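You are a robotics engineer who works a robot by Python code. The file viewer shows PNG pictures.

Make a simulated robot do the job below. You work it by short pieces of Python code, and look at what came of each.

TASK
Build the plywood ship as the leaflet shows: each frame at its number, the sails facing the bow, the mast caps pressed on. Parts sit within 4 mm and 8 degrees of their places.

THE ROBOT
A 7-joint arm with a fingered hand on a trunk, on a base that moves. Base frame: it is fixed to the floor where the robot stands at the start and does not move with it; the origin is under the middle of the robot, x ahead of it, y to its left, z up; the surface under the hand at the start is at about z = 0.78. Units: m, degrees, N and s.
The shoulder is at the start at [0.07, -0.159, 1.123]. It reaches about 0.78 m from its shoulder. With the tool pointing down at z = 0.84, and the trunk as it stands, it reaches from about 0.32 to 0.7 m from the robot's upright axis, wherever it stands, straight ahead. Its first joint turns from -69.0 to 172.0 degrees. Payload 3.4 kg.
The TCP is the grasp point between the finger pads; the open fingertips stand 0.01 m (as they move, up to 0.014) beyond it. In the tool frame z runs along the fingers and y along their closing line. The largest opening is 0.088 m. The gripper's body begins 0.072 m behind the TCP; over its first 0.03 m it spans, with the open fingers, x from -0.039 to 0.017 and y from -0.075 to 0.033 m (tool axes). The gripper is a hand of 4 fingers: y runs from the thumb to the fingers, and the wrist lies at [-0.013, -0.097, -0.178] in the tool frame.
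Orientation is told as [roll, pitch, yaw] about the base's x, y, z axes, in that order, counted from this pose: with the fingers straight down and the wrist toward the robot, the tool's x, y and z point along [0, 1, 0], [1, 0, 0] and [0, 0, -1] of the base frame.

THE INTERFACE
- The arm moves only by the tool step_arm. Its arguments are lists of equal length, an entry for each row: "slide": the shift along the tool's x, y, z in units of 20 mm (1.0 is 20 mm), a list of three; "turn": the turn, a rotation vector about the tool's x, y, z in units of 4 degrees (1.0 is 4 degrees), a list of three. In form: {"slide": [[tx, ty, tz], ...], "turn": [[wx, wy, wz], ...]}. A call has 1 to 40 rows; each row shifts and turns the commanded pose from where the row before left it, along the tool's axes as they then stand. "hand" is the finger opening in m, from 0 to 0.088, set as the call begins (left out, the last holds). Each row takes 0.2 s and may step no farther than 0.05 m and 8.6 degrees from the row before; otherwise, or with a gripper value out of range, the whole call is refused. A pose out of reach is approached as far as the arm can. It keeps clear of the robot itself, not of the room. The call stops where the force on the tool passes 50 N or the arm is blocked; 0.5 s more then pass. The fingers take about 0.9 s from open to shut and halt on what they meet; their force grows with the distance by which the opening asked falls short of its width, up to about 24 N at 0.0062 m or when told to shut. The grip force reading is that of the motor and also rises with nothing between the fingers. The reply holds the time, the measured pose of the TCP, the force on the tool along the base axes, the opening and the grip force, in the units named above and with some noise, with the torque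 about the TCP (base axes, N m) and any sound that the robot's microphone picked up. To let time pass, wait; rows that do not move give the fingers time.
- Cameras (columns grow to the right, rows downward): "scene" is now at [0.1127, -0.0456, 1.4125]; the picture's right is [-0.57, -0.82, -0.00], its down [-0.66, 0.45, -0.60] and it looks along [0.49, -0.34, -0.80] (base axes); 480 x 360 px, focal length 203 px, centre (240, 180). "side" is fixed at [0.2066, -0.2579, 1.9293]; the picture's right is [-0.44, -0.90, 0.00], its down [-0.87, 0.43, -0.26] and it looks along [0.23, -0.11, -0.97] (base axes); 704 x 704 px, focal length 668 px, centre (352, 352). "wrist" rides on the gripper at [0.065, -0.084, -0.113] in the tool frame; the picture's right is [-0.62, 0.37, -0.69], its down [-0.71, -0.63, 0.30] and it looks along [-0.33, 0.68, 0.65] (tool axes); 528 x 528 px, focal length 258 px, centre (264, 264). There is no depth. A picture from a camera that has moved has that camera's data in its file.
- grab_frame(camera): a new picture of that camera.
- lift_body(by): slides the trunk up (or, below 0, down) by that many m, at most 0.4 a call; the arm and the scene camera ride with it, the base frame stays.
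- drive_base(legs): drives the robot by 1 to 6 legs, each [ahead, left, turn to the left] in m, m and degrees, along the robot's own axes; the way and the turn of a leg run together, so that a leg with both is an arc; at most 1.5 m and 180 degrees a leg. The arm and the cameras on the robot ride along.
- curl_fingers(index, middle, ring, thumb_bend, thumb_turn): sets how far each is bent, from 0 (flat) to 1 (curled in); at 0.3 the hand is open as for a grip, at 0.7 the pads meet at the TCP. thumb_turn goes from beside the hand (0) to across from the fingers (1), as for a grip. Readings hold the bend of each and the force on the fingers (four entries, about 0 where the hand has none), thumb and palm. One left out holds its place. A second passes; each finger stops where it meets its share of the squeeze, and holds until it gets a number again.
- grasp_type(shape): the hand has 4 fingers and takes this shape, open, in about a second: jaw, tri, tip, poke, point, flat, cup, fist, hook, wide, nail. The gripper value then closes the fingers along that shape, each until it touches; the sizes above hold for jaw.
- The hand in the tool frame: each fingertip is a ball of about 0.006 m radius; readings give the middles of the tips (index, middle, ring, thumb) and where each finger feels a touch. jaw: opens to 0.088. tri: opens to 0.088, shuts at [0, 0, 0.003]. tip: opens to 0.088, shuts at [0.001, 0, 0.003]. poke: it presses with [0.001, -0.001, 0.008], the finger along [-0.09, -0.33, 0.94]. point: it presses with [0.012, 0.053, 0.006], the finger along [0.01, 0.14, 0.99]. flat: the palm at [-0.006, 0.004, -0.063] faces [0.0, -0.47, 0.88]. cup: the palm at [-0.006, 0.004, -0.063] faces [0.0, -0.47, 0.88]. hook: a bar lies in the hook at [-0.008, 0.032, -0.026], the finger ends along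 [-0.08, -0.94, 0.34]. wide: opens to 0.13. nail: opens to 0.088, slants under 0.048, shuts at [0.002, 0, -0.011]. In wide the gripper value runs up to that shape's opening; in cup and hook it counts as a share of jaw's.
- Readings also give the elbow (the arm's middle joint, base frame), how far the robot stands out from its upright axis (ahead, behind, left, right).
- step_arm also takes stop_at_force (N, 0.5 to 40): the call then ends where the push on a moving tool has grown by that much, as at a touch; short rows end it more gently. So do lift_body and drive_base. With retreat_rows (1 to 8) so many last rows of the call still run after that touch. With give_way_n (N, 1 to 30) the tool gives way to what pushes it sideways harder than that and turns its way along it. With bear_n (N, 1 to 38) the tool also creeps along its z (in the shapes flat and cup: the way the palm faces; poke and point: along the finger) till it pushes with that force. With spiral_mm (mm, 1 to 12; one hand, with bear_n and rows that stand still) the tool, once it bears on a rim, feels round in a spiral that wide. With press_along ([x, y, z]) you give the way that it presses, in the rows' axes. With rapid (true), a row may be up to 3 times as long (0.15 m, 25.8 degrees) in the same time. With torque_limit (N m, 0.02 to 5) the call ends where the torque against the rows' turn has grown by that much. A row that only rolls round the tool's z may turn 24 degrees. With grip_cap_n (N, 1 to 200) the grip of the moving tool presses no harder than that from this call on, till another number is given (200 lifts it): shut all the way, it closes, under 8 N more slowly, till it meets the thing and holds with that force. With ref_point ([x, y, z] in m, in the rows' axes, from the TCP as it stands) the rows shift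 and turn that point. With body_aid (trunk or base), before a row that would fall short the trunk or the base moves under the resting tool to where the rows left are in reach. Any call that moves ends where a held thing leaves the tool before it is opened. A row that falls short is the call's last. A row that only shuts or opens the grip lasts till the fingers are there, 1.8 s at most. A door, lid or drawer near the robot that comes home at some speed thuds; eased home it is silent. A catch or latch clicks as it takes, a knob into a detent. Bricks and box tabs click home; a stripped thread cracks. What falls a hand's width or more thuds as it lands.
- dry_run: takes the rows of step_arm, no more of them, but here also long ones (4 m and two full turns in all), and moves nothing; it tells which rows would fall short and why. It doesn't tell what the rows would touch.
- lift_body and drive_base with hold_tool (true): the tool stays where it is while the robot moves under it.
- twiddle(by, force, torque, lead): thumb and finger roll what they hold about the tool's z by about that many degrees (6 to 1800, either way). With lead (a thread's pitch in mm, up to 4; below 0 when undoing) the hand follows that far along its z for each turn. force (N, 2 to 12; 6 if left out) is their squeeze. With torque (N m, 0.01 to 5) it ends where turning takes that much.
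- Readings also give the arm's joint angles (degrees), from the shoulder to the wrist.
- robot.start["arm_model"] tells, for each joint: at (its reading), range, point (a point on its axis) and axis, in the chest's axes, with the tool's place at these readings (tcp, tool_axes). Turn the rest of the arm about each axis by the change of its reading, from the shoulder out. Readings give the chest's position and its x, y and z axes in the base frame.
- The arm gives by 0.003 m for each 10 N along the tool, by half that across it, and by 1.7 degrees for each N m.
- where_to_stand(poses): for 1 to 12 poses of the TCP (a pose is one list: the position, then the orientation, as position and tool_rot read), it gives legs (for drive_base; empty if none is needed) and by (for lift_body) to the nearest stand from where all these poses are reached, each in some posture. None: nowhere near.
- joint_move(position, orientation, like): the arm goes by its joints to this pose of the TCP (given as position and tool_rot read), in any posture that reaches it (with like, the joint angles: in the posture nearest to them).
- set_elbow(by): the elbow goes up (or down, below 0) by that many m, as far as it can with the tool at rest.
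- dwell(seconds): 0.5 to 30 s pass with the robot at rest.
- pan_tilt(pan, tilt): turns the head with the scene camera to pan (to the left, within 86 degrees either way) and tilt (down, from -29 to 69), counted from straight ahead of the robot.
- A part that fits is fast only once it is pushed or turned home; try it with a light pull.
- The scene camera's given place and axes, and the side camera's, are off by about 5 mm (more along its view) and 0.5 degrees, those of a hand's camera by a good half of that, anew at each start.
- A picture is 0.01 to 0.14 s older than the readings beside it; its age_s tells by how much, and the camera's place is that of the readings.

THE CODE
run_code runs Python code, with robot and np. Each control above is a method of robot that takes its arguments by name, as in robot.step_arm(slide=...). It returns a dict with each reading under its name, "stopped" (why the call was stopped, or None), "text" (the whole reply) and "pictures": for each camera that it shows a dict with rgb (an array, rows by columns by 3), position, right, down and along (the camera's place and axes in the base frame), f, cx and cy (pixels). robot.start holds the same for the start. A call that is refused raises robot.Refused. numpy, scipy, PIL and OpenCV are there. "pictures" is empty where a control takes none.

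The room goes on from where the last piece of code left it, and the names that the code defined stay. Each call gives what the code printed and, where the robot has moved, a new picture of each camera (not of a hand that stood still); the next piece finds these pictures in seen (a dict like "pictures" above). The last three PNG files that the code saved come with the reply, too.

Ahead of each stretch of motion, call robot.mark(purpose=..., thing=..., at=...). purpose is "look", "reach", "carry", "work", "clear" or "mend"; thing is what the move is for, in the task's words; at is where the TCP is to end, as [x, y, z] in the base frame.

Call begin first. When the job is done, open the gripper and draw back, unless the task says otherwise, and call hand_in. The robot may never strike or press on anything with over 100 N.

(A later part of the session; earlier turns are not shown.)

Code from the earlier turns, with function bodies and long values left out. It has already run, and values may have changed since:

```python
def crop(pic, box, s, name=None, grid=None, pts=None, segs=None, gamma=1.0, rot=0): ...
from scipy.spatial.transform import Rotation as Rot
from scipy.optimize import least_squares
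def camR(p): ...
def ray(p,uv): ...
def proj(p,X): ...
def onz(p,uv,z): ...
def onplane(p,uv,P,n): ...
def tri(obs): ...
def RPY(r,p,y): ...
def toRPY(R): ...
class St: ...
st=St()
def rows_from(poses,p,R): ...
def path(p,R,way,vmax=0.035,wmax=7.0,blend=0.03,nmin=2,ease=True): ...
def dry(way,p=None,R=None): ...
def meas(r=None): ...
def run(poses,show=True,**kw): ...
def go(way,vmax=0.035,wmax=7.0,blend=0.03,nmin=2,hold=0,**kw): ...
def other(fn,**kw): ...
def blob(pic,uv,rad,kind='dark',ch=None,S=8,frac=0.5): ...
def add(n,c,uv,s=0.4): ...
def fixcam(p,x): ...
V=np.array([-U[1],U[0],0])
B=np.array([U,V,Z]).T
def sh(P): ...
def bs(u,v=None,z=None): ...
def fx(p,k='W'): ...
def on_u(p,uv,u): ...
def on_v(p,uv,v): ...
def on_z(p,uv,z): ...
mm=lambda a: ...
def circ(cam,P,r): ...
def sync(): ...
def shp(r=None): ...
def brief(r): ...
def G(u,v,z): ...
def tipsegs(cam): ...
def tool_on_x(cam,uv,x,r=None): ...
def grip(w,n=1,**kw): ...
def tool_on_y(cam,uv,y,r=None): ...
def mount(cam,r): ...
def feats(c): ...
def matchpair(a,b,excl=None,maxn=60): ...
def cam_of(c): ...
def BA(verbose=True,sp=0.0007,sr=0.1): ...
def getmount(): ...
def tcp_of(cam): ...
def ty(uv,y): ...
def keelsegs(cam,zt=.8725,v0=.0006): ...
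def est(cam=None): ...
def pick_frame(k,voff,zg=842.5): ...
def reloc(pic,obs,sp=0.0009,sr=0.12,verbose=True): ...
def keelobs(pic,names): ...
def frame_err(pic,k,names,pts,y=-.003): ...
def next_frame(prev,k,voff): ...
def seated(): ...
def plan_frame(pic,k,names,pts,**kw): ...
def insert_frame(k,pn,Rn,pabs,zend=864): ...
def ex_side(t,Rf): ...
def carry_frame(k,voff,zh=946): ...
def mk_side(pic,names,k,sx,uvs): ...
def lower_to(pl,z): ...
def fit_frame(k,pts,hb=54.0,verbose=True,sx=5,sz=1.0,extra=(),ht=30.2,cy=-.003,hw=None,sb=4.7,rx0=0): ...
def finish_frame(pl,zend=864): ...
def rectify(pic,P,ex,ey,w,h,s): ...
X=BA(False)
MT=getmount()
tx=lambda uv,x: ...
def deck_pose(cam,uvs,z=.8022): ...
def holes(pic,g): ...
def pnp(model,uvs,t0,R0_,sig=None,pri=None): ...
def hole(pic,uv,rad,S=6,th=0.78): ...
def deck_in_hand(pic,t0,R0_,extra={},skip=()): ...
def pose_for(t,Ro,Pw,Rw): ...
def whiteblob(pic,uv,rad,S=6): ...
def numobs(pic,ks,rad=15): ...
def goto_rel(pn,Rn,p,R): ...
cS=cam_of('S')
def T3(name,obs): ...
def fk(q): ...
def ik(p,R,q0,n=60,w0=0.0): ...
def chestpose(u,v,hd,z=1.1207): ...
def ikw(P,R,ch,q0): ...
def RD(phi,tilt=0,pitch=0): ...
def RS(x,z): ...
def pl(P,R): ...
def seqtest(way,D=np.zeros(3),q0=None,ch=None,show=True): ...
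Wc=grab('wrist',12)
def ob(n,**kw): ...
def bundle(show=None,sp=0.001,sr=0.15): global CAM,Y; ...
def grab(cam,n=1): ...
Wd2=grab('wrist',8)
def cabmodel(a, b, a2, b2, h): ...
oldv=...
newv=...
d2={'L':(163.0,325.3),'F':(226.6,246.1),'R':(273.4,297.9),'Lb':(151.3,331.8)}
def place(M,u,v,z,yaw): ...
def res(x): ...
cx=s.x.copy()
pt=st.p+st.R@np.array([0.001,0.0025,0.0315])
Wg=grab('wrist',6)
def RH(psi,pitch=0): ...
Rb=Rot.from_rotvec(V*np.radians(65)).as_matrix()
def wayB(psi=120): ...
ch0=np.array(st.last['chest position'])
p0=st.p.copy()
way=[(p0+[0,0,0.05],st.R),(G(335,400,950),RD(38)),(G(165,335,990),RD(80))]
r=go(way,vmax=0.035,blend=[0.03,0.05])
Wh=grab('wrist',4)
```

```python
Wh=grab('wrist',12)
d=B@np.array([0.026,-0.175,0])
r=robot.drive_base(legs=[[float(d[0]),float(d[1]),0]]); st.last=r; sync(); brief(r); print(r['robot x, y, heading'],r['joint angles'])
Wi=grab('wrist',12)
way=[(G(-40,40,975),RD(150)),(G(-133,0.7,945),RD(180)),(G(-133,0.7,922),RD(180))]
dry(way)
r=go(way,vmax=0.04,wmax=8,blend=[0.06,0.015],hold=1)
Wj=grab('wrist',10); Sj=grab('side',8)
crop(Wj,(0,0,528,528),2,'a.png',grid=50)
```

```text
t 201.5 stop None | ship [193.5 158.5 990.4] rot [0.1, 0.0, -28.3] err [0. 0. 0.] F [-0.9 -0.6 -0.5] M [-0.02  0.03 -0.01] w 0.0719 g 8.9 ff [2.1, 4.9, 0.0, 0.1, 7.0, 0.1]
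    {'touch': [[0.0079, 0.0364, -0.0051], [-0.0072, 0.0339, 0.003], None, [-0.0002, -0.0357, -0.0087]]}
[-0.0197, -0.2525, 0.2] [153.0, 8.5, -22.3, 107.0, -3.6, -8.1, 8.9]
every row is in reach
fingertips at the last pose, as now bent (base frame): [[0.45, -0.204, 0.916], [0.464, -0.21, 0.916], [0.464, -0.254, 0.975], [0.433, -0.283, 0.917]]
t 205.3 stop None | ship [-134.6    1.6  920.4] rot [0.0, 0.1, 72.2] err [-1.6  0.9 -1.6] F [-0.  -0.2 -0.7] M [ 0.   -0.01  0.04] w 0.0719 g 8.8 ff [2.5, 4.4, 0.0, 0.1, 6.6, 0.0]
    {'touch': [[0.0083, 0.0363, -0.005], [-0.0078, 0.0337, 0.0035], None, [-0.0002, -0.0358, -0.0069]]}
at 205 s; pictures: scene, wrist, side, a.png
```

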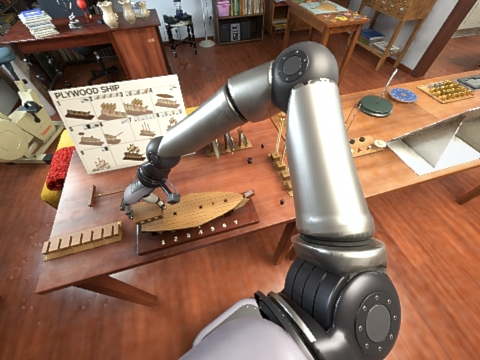

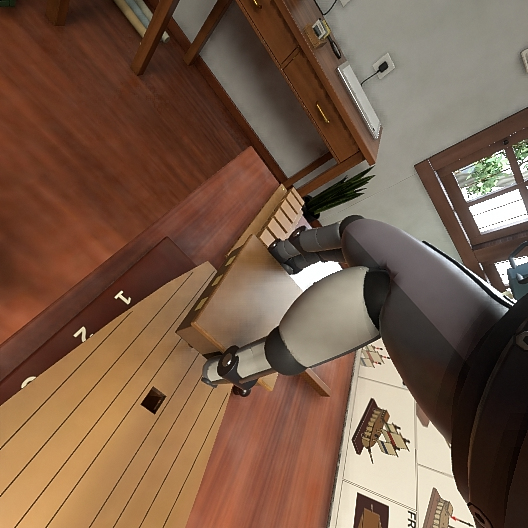

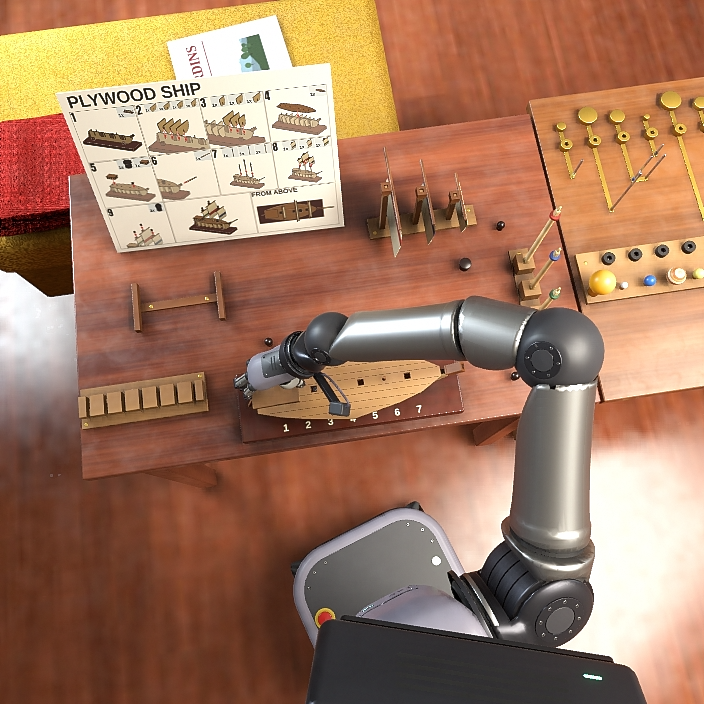

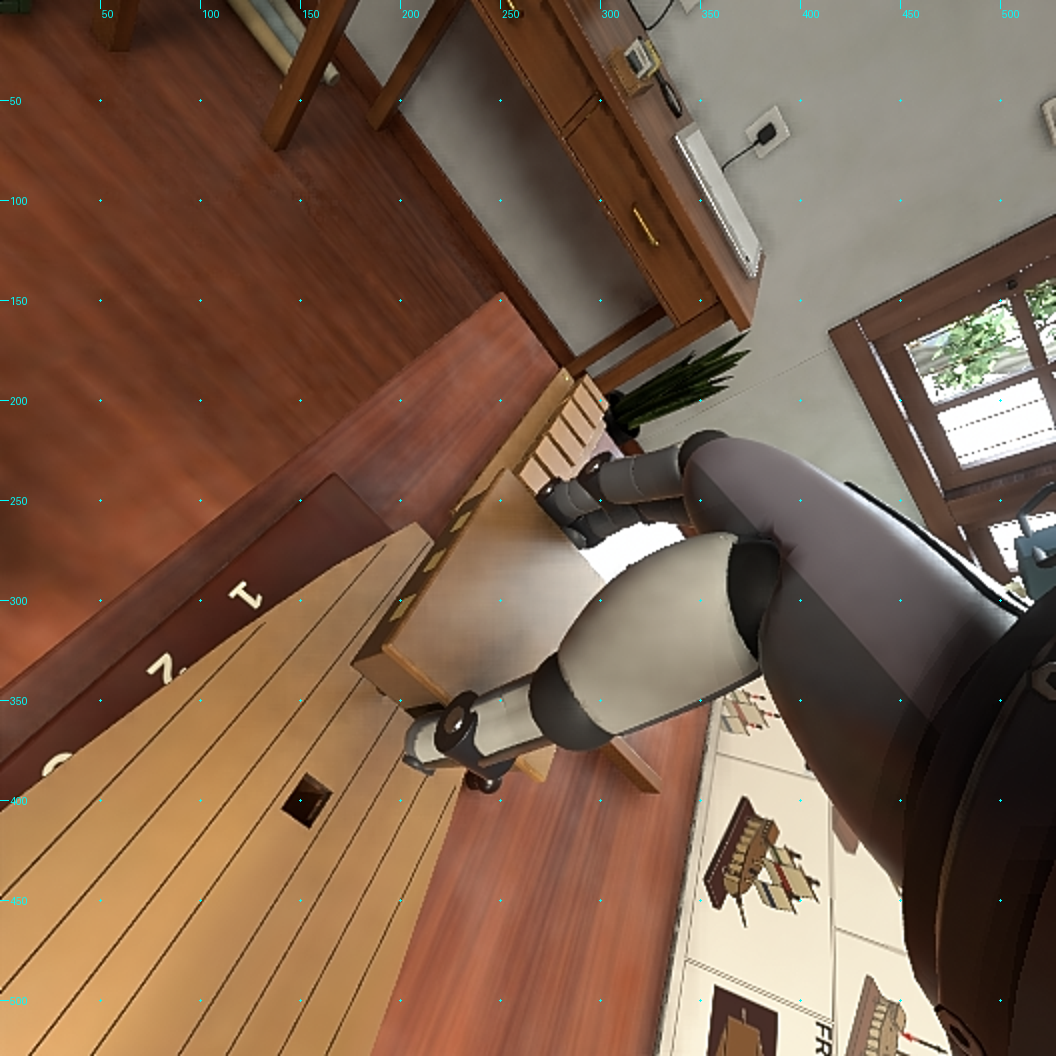

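```python
crop(Wj,(165,225,275,345),10,'a.png',grid=10,gamma=0.7)
crop(Wj,(130,330,290,425),7,'b.png',grid=10,gamma=0.7)
crop(Wg,(165,225,275,345),10,'c.png',grid=10,gamma=0.7)
```

```text
at 205 s; pictures: a.png, b.png, c.png
```

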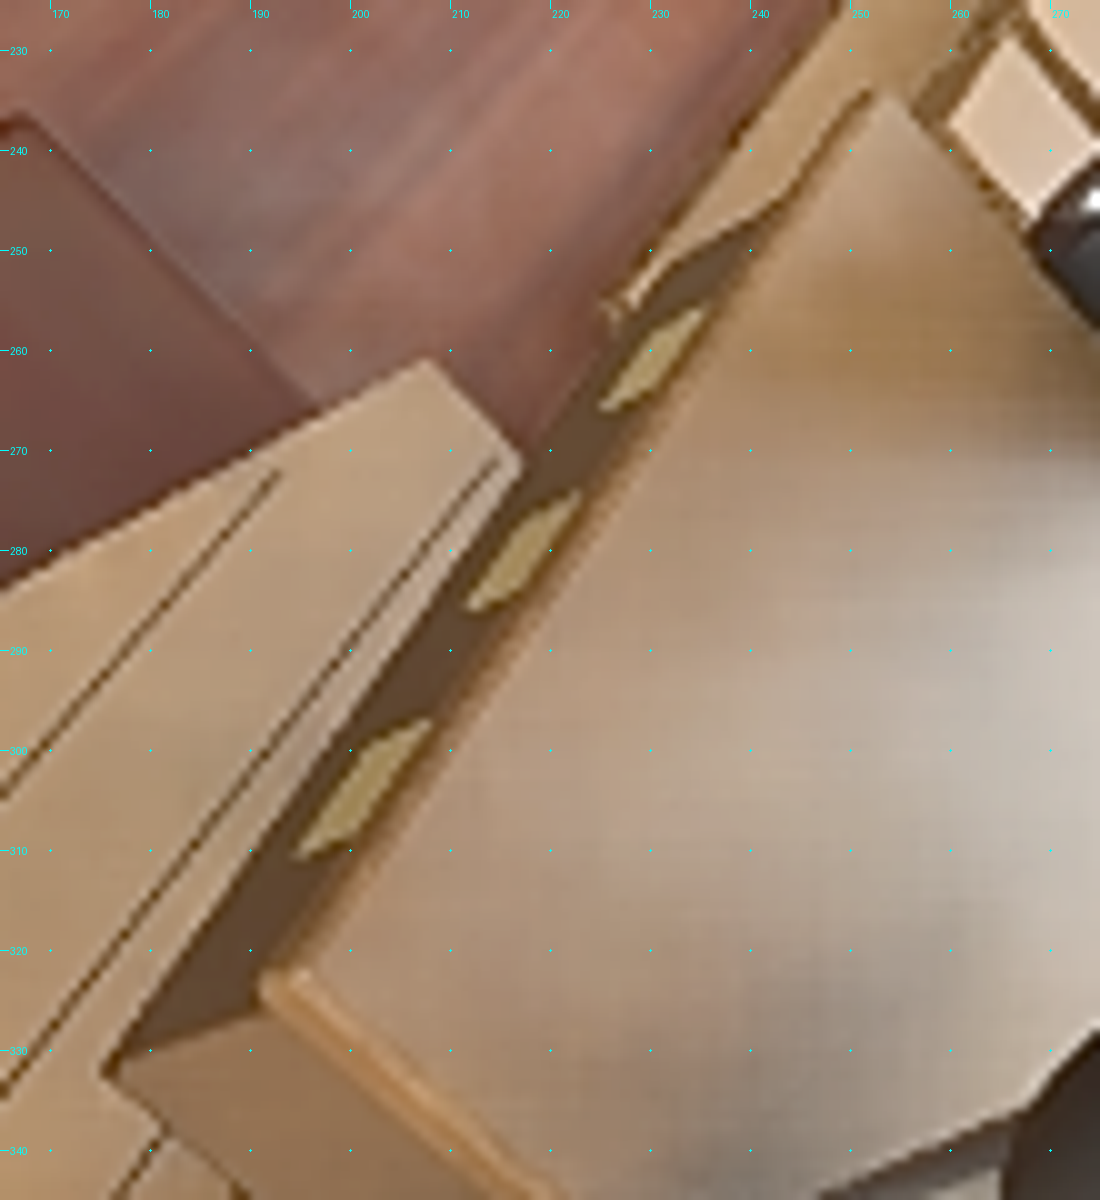

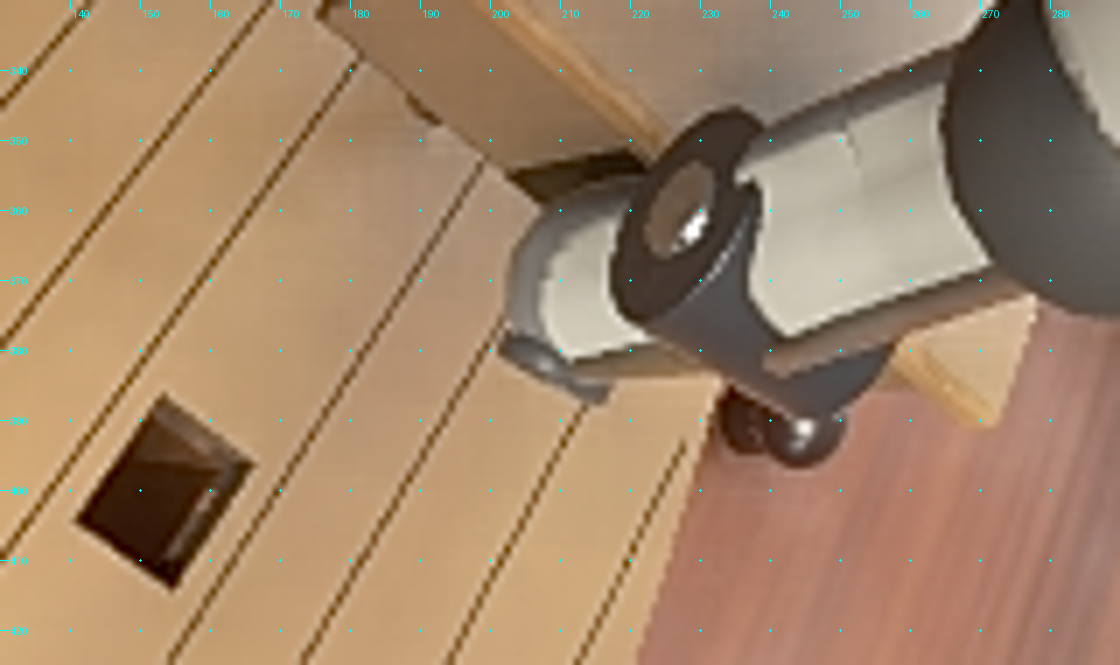

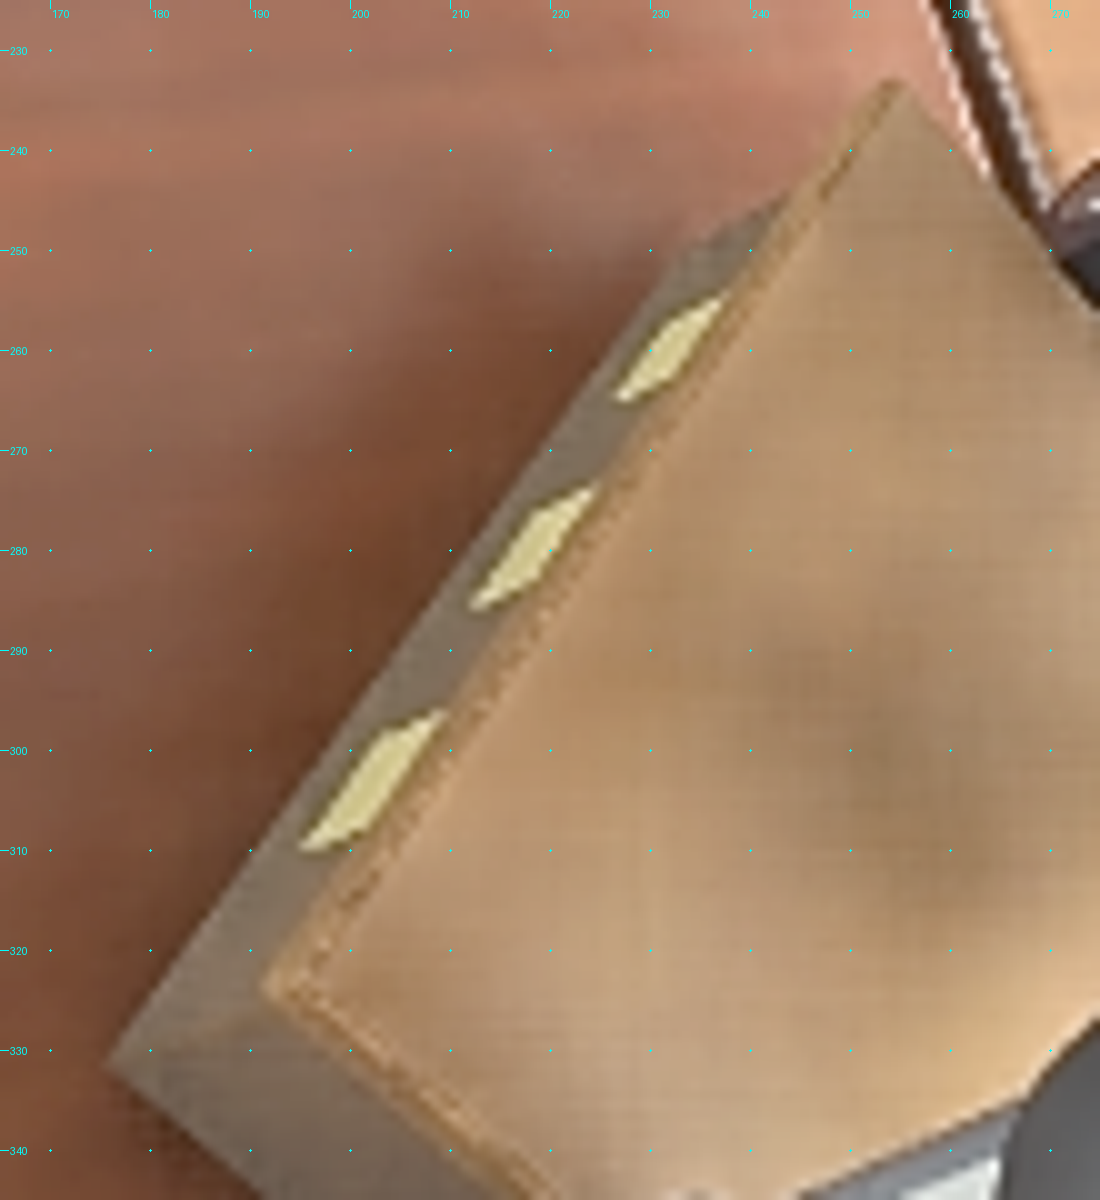

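```python
def cabM2(x):
    a,b,a2,b2,h,ws,wh,dw=np.array(x)/1000; M=cabmodel(a,b,a2,b2,h)
    M.update({'w1':np.array([-ws,-b2,wh]),'w2':np.array([0,-b2,wh]),'w3':np.array([ws,-b2,wh]),'d1':np.array([a2,-dw,0]),'d2':np.array([a2,dw,0])}); return M
oj={'L':(194.6,322.5),'F':(253.4,233.6),'N':(272.6,391.0),'Lb':(175.1,332.4),'Fb':(231.6,251.7),'d1':(202.6,355.0),'w1':(230.2,260.8),'w2':(217.5,280.1),'w3':(201.4,303.9)}
og={'L':(195.2,322.4),'F':(255.2,232.4),'Lb':(175.4,331.5),'Fb':(233.2,250.2),'w1':(231.8,259.8),'w2':(218.3,279.7),'w3':(202.1,303.1),'N':(272.2,391.2)}
newv[1][1].update({'d1':(193.8,262.3),'d2':(203.7,273.4)})
d2.update({'w1':(204.4,270.8),'w2':(189.8,288.4),'w3':(173.4,308.8),'d1':(174.4,351.5),'d2':(188,363.2)})
Rc0=np.array([[0,-1,0],[-1,0,0],[0,0,-1.]])   # cabin x = -tool y, cabin z = -tool z
Rg=tcp_of(fx(Wg))[1]
def res(x):
    M=cabM2(x[:8]); e=[x[15:21]/np.array([.001]*3+[.0026]*3)]
    for views,P in ((oldv,place(M,x[9],x[10],x[8],x[11])),(newv+[(fixcam(fx(Wd2),x[15:21]),d2)],place(M,x[12],x[13],x[8],x[14]))):
        for c,o in views:
            for k,uv in o.items(): e.append((proj(c,P[k])-uv)/0.35)
    for o,y in ((og,x[21:27]),(oj,x[27:33])):
        R=Rot.from_rotvec(y[3:]).as_matrix()@Rc0
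        for k,uv in o.items(): e.append((proj(MT,y[:3]+R@M[k])-uv)/0.35)
        if o is og: e.append((Rg@R)[:2,2]/0.006)
    return np.concatenate(e)
x0=np.array([35.8,27.8,34,25,23,20,12,5.5]+list(cx[5:12])+[0]*6+[0,0,.013,0,0,0]*2)
s=least_squares(res,x0,x_scale=[1]*15+[.001]*18,loss='soft_l1'); sd=np.sqrt(np.diag(np.linalg.inv(s.jac.T@s.jac)))
print(s.x[:9].round(1),sd[:9].round(2),np.abs(s.fun).max())
for y,e in ((s.x[21:27],sd[21:27]),(s.x[27:33],sd[27:33])): print(mm(y[:3]),np.degrees(y[3:]).round(2),mm(e[:3]),np.degrees(e[3:]).round(2))
CM=cabM2(s.x[:8]); tc=s.x[27:30].copy(); Rc=Rot.from_rotvec(s.x[30:33]).as_matrix()@Rc0
DZ=876.7
for k,(u,v) in {'d1':(-75.9,.7),'d2':(0.1,.7),'d3':(76.1,.6)}.items(): X[k]=G(u,v,DZ)
X['sN']=G(-169,-26.1,DZ)
h=4.5
obs=[(G(-75.9+a*h,.7+b*h,DZ),uv,.5) for a,b,uv in ((-1,-1,(153.2,385.9)),(-1,1,(166.7,396.1)),(1,1,(154.7,414.3)),(1,-1,(140.5,404.4)))]+[(X['sN'],(208,260.6),.6)]+numobs(Wj,[1],rad=14)
cj=reloc(Wj,obs); p,R=tcp_of(cj); print('tcp',mm(sh(p)),toRPY(R)); print('cabin',mm(sh(p+R@tc)),Rot.from_matrix(B.T@R@Rc).as_rotvec(degrees=True).round(2))
print('peg2 base',proj(cj,G(-114,.75,DZ)),'side',[ (k,proj(cS,p+R@(tc+Rc@CM[k])).round(1)) for k in 'LFNR'])
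crop(Sj,(235,360,325,425),12,'a.png',grid=10,pts=[proj(cS,p+R@(tc+Rc@CM[k])) for k in 'LFNR'])
```

```text
[ 35.7  27.7  34.   25.1  23.4  18.    9.4   5.8 781.7] [0.22 0.17 0.23 0.17 0.27 0.17 0.25 0.13 0.81] 3.686955913206818
[ 0.4 -0.1 12.4] [ 1.22  0.44 -0.69] [0.4 0.5 0.7] [0.39 0.29 0.18]
[ 0.1 -0.6 13. ] [ 2.48 -0.24 -0.71] [0.4 0.5 0.7] [0.36 0.42 0.18]
reloc shift [-0.5 -0.4 -0.6] [ 0.04 -0.02  0.03] res [[-0.1, 1.9], [-1.6, 0.6], [-0.0, -1.5], [1.4, -0.5], [0.1, -0.1], [-0.0, -0.1]]
tcp [-133.8    1.7  920.5] [ 0.004   0.1441 72.3849]
cabin [-133.2    1.6  907.5] [ 0.24 -2.62  0.99]
peg2 base [192.624 342.456] side [('L', array([299.4, 400.5])), ('F', array([252.9, 408.3])), ('N', array([294.3, 365.3])), ('R', array([248.4, 373.1]))]
at 205 s; pictures: a.png
```

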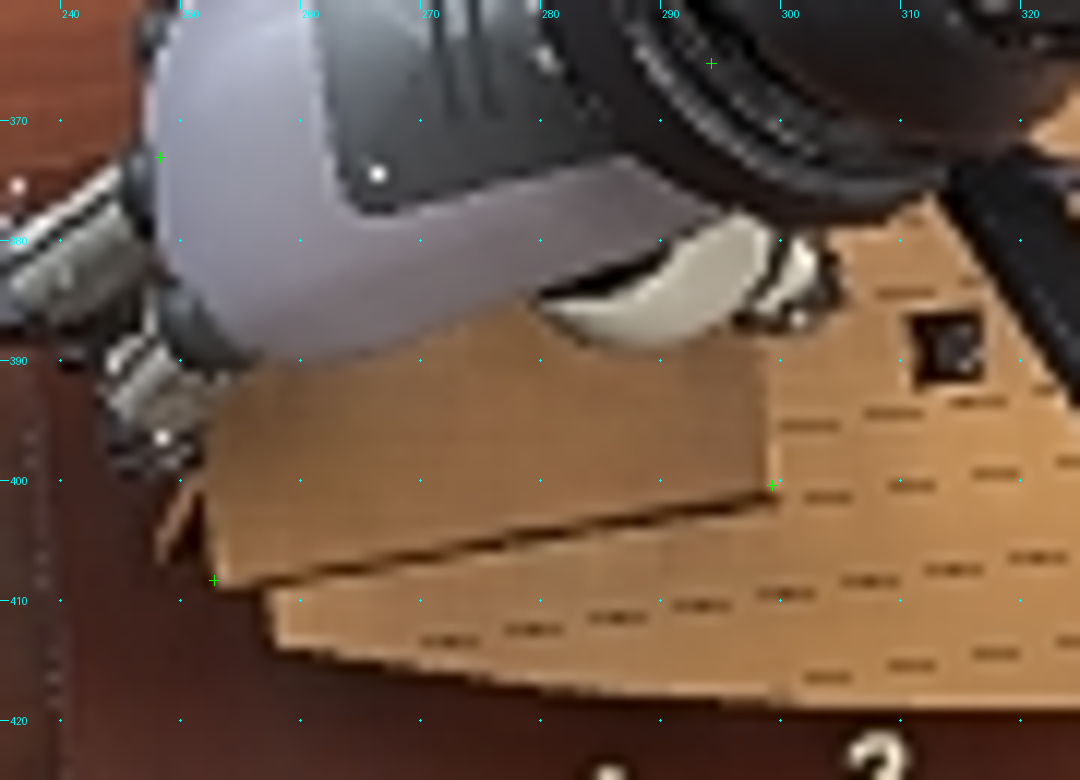

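```python
p=p+B@np.array([0,-0.0003,0])
Rc_=Rot.from_rotvec(np.radians([2.1,-0.3,-0.71])).as_matrix()@Rc0
pn,Rn=pose_for(tc,Rc_,G(-132.9,0.9,894),B@Rot.from_euler('z',-0.1,degrees=True).as_matrix())
r=go([goto_rel(pn,Rn,p,R)],vmax=0.01,nmin=3,hold=1)
Wk=grab('wrist',10); Sk=grab('side',10)
def sqhole(pic,c,u,v,z=None,h=5.1):
    "corner fit of a dark square hole in the deck: centroid of dark blob"
    P=G(u,v,z or DZ); d=(P-c['position'])@c['along']; return P,blob(pic,proj(c,P),0.0085*c['f']/d,'dark')
c=fx(Wk); M_=[proj(MT,tc+Rc@CM[k]) for k in CM]
crop(Wk,(120,225,290,425),5.5,'a.png',grid=10,gamma=0.7,pts=M_+[proj(c,G(-75.9+a*5.1,.7+b*5.1,DZ)) for a in(-1,1) for b in(-1,1)]+[proj(c,X['sN'])])
T_=[proj(cS,G(-132.9,0.9,894)+B@CM[k]) for k in 'LFNR']; print(np.round(T_,1))
crop(Sk,(235,360,325,425),12,'b.png',grid=10,pts=T_)
```

```text
t 206.4 stop None | ship [-132.7    1.   905.9] rot [0.4, -2.0, 71.3] err [-0.5  0.6 -2.6] F [ 0.3  0.3 -0.3] M [-0.03  0.01 -0.02] w 0.0719 g 9.2 ff [2.3, 4.3, 0.0, 0.0, 6.6, 0.0]
    {'touch': [[0.0079, 0.0359, -0.005], [-0.0062, 0.034, 0.0043], None, [0.0, -0.0364, -0.0069]]}
[[300.8 402.9]
 [254.5 409.6]
 [296.4 368.2]
 [250.7 374.6]]
at 206 s; pictures: scene, wrist, side, a.png, b.png
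```

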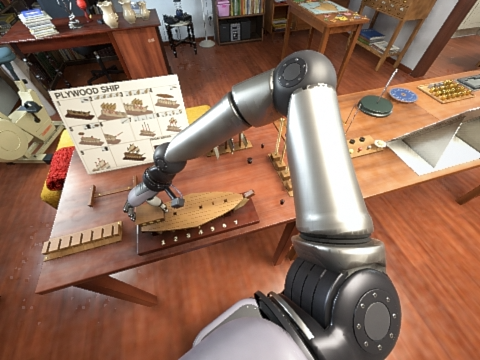

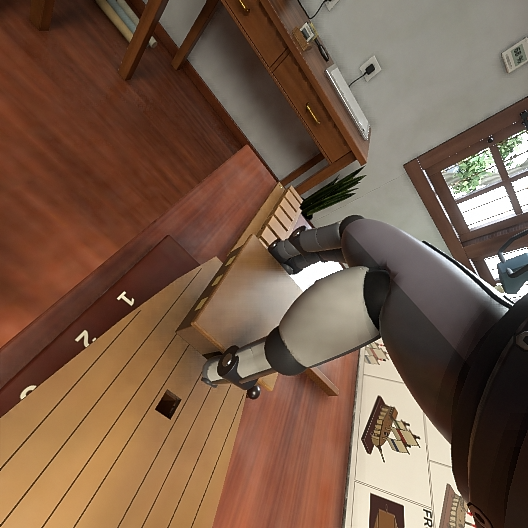

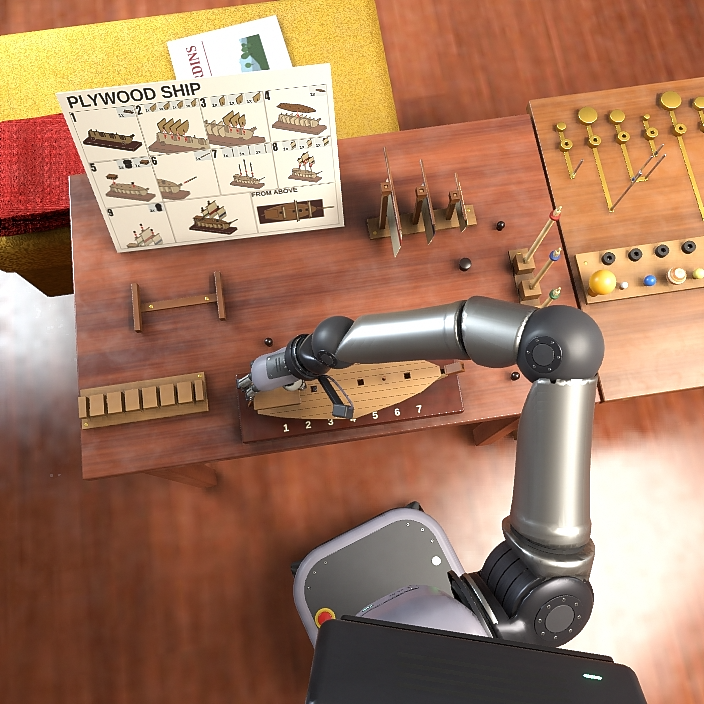

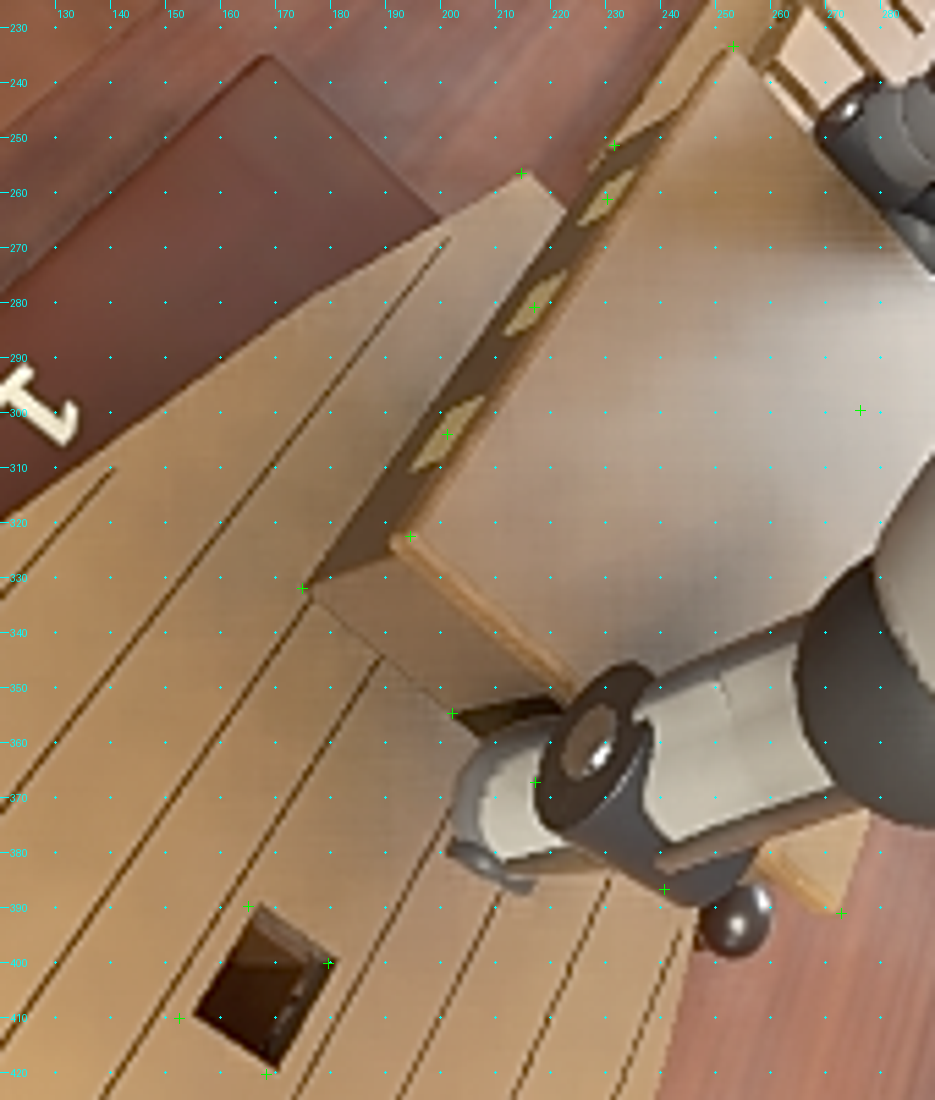

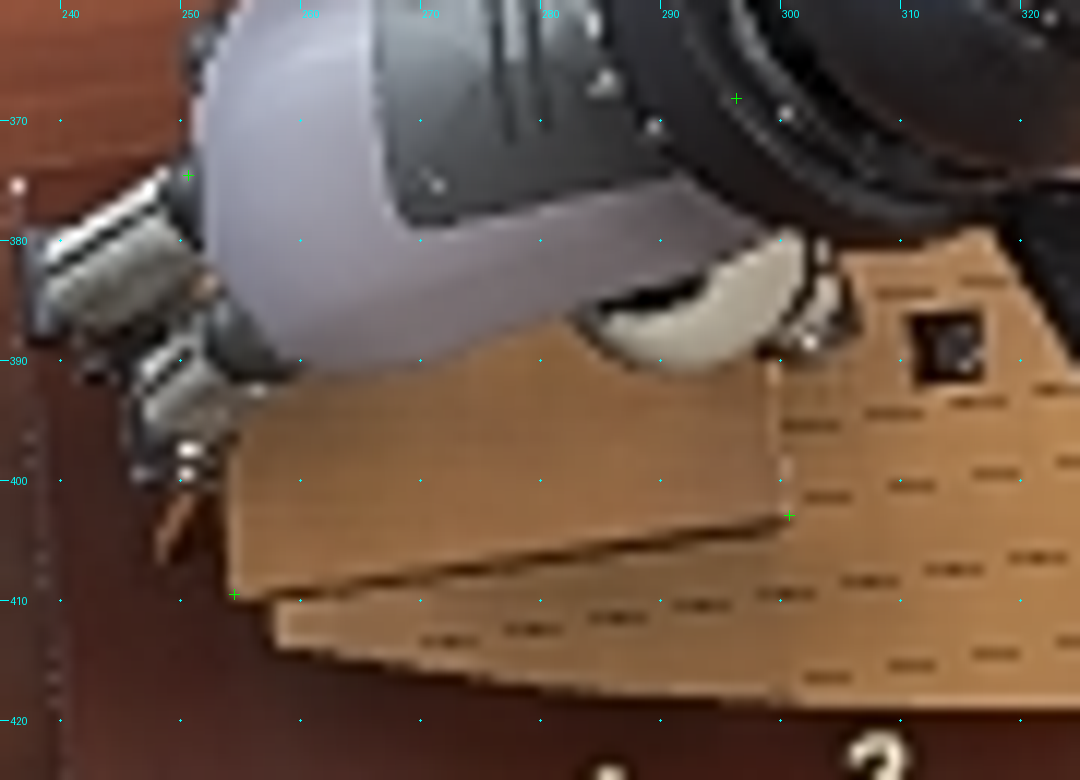

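```python
h=5.1
obs=[(G(-75.9+a*h,.7+b*h,DZ),uv,.5) for a,b,uv in ((-1,-1,(167,388.8)),(-1,1,(181.3,399.2)),(1,1,(170.2,419.5)),(1,-1,(155,409.3)))]+[(X['sN'],(215.8,256.2),.6)]+numobs(Wk,[1,2],rad=14)
ck=reloc(Wk,obs); p,R=tcp_of(ck); Pc=sh(p+R@tc); print('tcp',mm(sh(p)),toRPY(R)); print('cabin',mm(Pc),Rot.from_matrix(B.T@R@Rc_).as_rotvec(degrees=True).round(2))
dl=np.array([-0.1329,0.0009,0])-Pc*[1,1,0]; print(mm(dl))
if np.linalg.norm(dl)<0.0012:
    dl=B@dl*0.5
    r=go([(st.p+dl+[0,0,-0.002],st.R),(st.p+dl+[0,0,-0.020],st.R)],vmax=0.003,blend=0.001,stop_at_force=2.5)
    Wl=grab('wrist',6); crop(Wl,(120,225,290,425),5.5,'a.png',grid=10,gamma=0.7,pts=M_)
```

```text
reloc shift [ 0.6 -0.3 -0.8] [-0.02  0.04 -0.02] res [[-0.2, 0.1], [0.0, 0.1], [-0.1, -0.1], [-0.5, -0.2], [0.3, -0.5], [-0.4, -0.4], [2.4, 1.3]]
tcp [-133.1    1.6  906.7] [ 0.4046 -2.104  71.1722]
cabin [-133.     1.4  893.7] [-0.09  0.01 -0.21]
[ 0.1 -0.5  0. ]
t 209.1 stop stopped in row 10: the force on the tool changed by as much as was asked; the commanded pose now lies on the row's line, as far along as the tool got | ship [-132.7    0.2  888.9] rot [0.5, -2.2, 71.2] err [0. 0. 0.] F [0.1 0.1 0.7] M [0.02 0.05 0.01] w 0.0719 g 9.0 ff [2.3, 4.5, 0.0, 0.1, 6.4, 0.1]
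    {'touch': [[0.008, 0.0353, -0.0055], [-0.007, 0.0347, 0.0048], None, [-0.0005, -0.0357, -0.0078]], 'stopped in row 10': "the force on the tool changed by as much as was asked; the commanded pose now lies on the row's line, as far along as the tool got"}
at 209 s; pictures: scene, wrist, side, a.png
```

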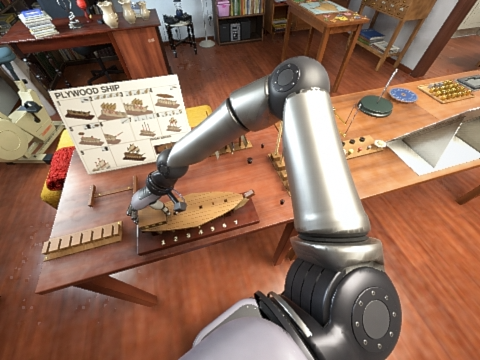

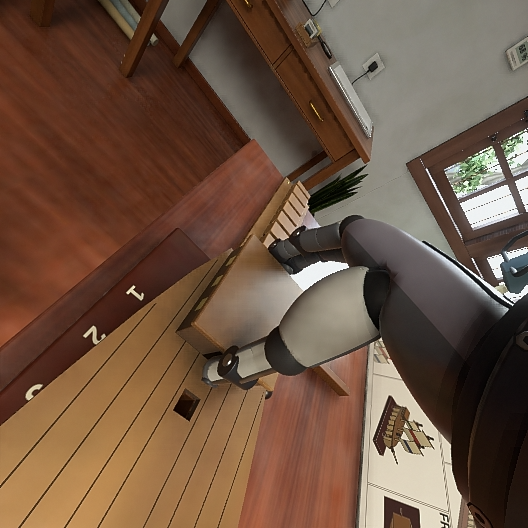

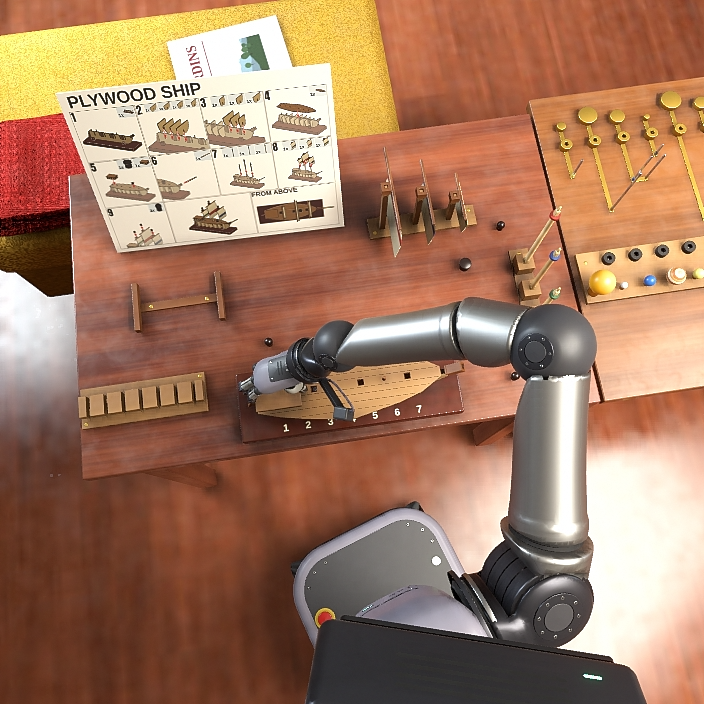

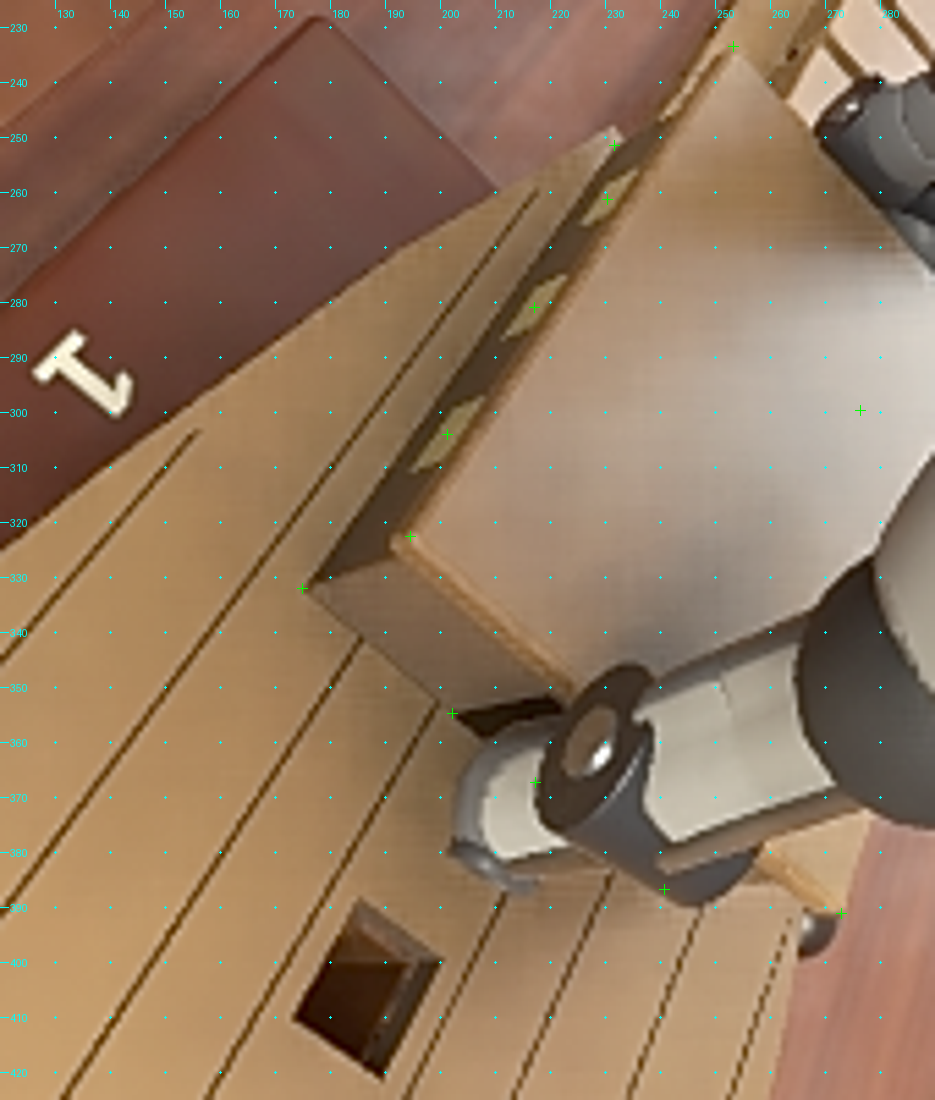

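```python
for n,pic in (('a',Wh),('b',Wi)):
    uv=proj(fx(pic),Y['capstan']); print(uv)
crop(Wh,(75,468,155,528),12,'a.png',grid=10,gamma=0.5)
crop(Wi,(0,0,528,528),2,'b.png',grid=50)
crop(Wc,(195,312,235,350),24,'c.png',grid=10,gamma=0.5)
```

```text
[110.5468 509.2345]
[178.2753 316.5481]
at 209 s; pictures: a.png, b.png, c.png
```

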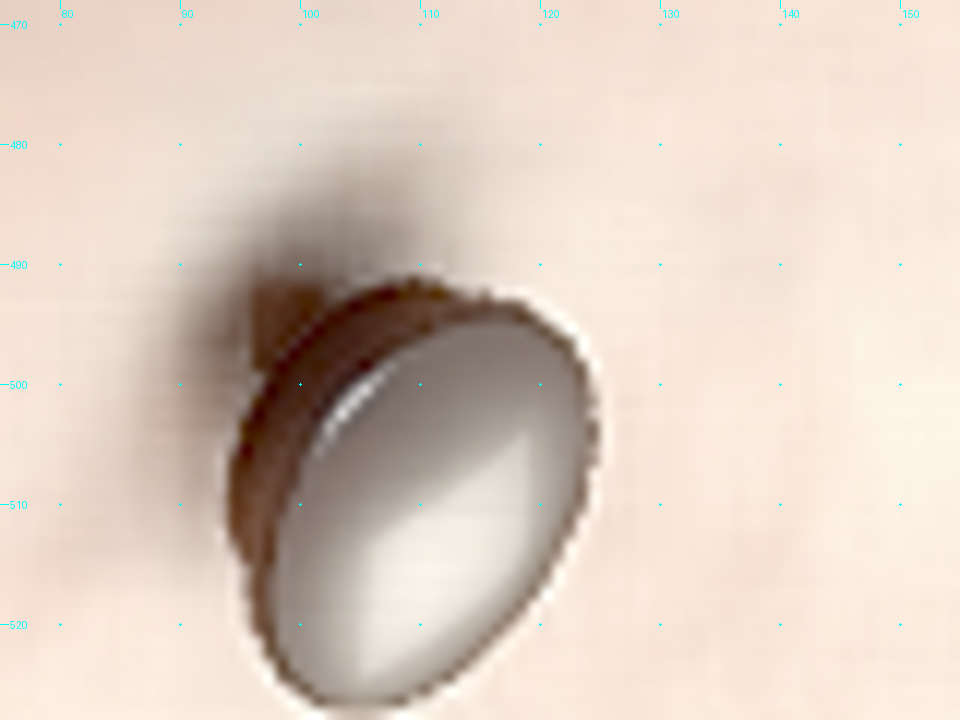

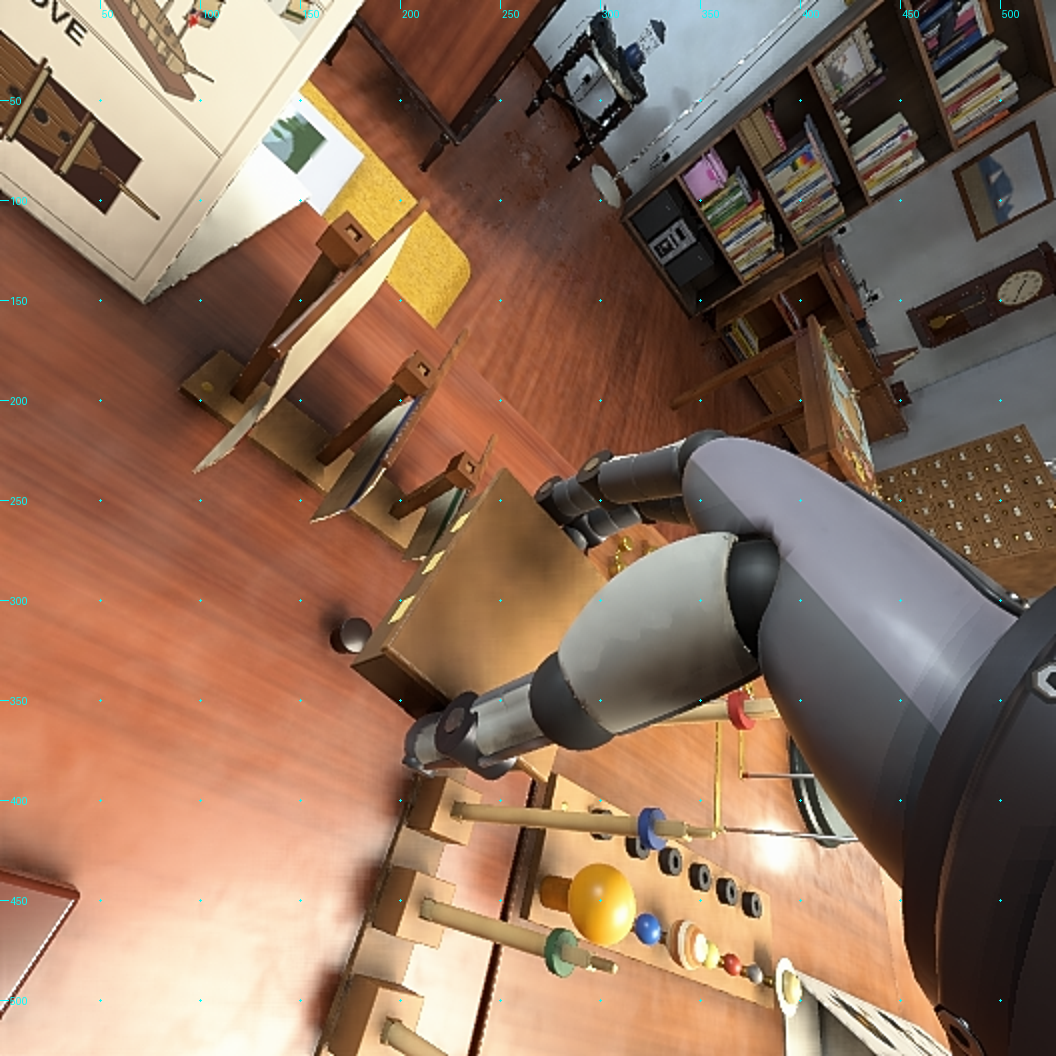

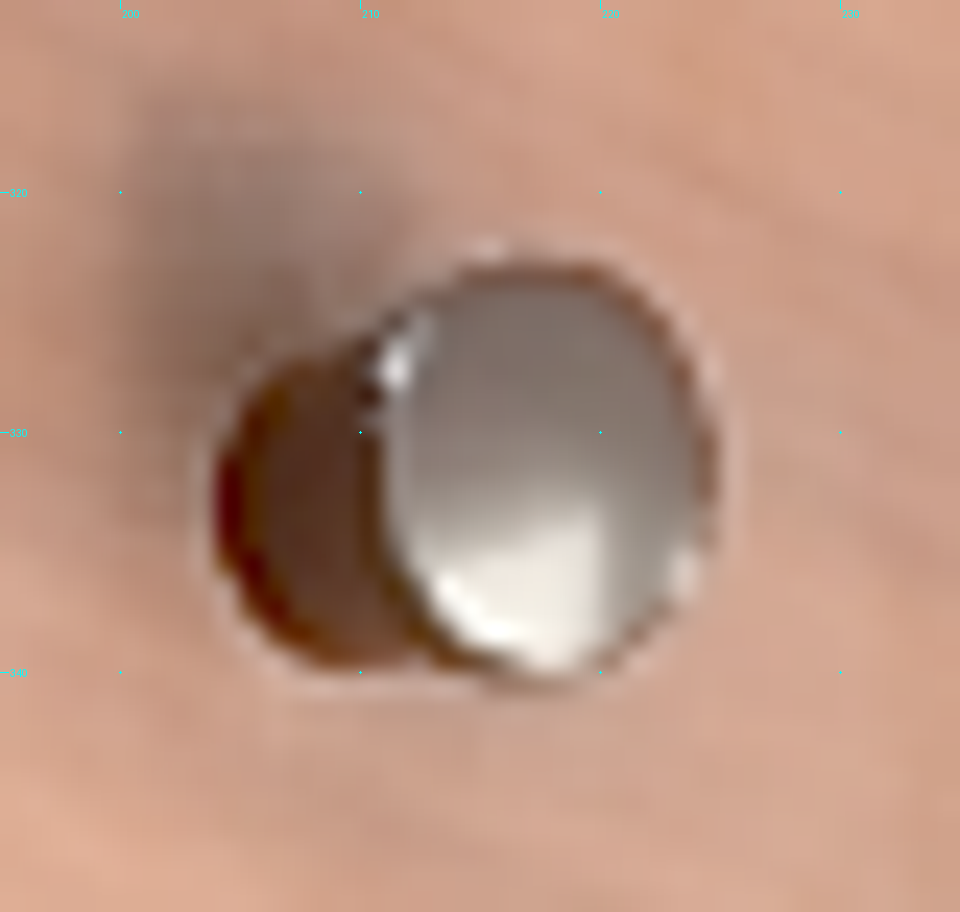

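```python
robot.mark(purpose='clear',thing='cabin',at=(st.p+[0,0,0.045]).tolist())
p0=st.p.copy()
run([(st.p,st.R)]*2+path(st.p,st.R,[(p0+[0,0,0.045],RD(178))],vmax=0.025),hand=0.088)
Wm=grab('wrist',6)
robot.mark(purpose='reach',thing='capstan',at=G(222.7,206.8,793).tolist())
way=[(G(-90,15,965),RD(165)),(G(215,185,945),RD(88)),(G(222.7,203,828),RD(85))]
dry(way)
go(way,vmax=0.04,wmax=8,blend=[0.03,0.06],hold=1,hand=0.034)
Wn=grab('wrist',8); Sn=grab('side',8)
crop(Wn,(0,0,528,528),2,'a.png',grid=50)
crop(Sn,(230,340,350,440),9,'b.png',grid=10,pts=[proj(cS,G(-132.9,0.9,DZ)+B@CM[k]) for k in 'LFNR'])
```

```text
t 215.6 stop None | ship [-133.1    0.7  932.4] rot [0.0, 0.0, 70.0] err [-0.5  0.5 -1.5] F [ 0.5  0.1 -0.5] M [ 0.01 -0.01  0.03] w 0.0813 g 0.1 ff [0.0, 0.1, 0.1, 0.0, 0.1, 0.0]
every row is in reach
fingertips at the last pose, as now bent (base frame): [[0.577, -0.658, 0.827], [0.571, -0.671, 0.826], [0.514, -0.662, 0.876], [0.482, -0.625, 0.828]]
t 223.4 stop None | ship [222.8 202.5 827.6] rot [0.0, 0.0, -23.0] err [ 0.1 -0.5 -0.4] F [-0.1 -0.1  0.2] M [ 0.    0.   -0.02] w 0.0339 g 0.0 ff [0.1, 0.0, 0.0, 0.0, 0.1, 0.0]
at 223 s; pictures: scene, wrist, side, a.png, b.png
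```

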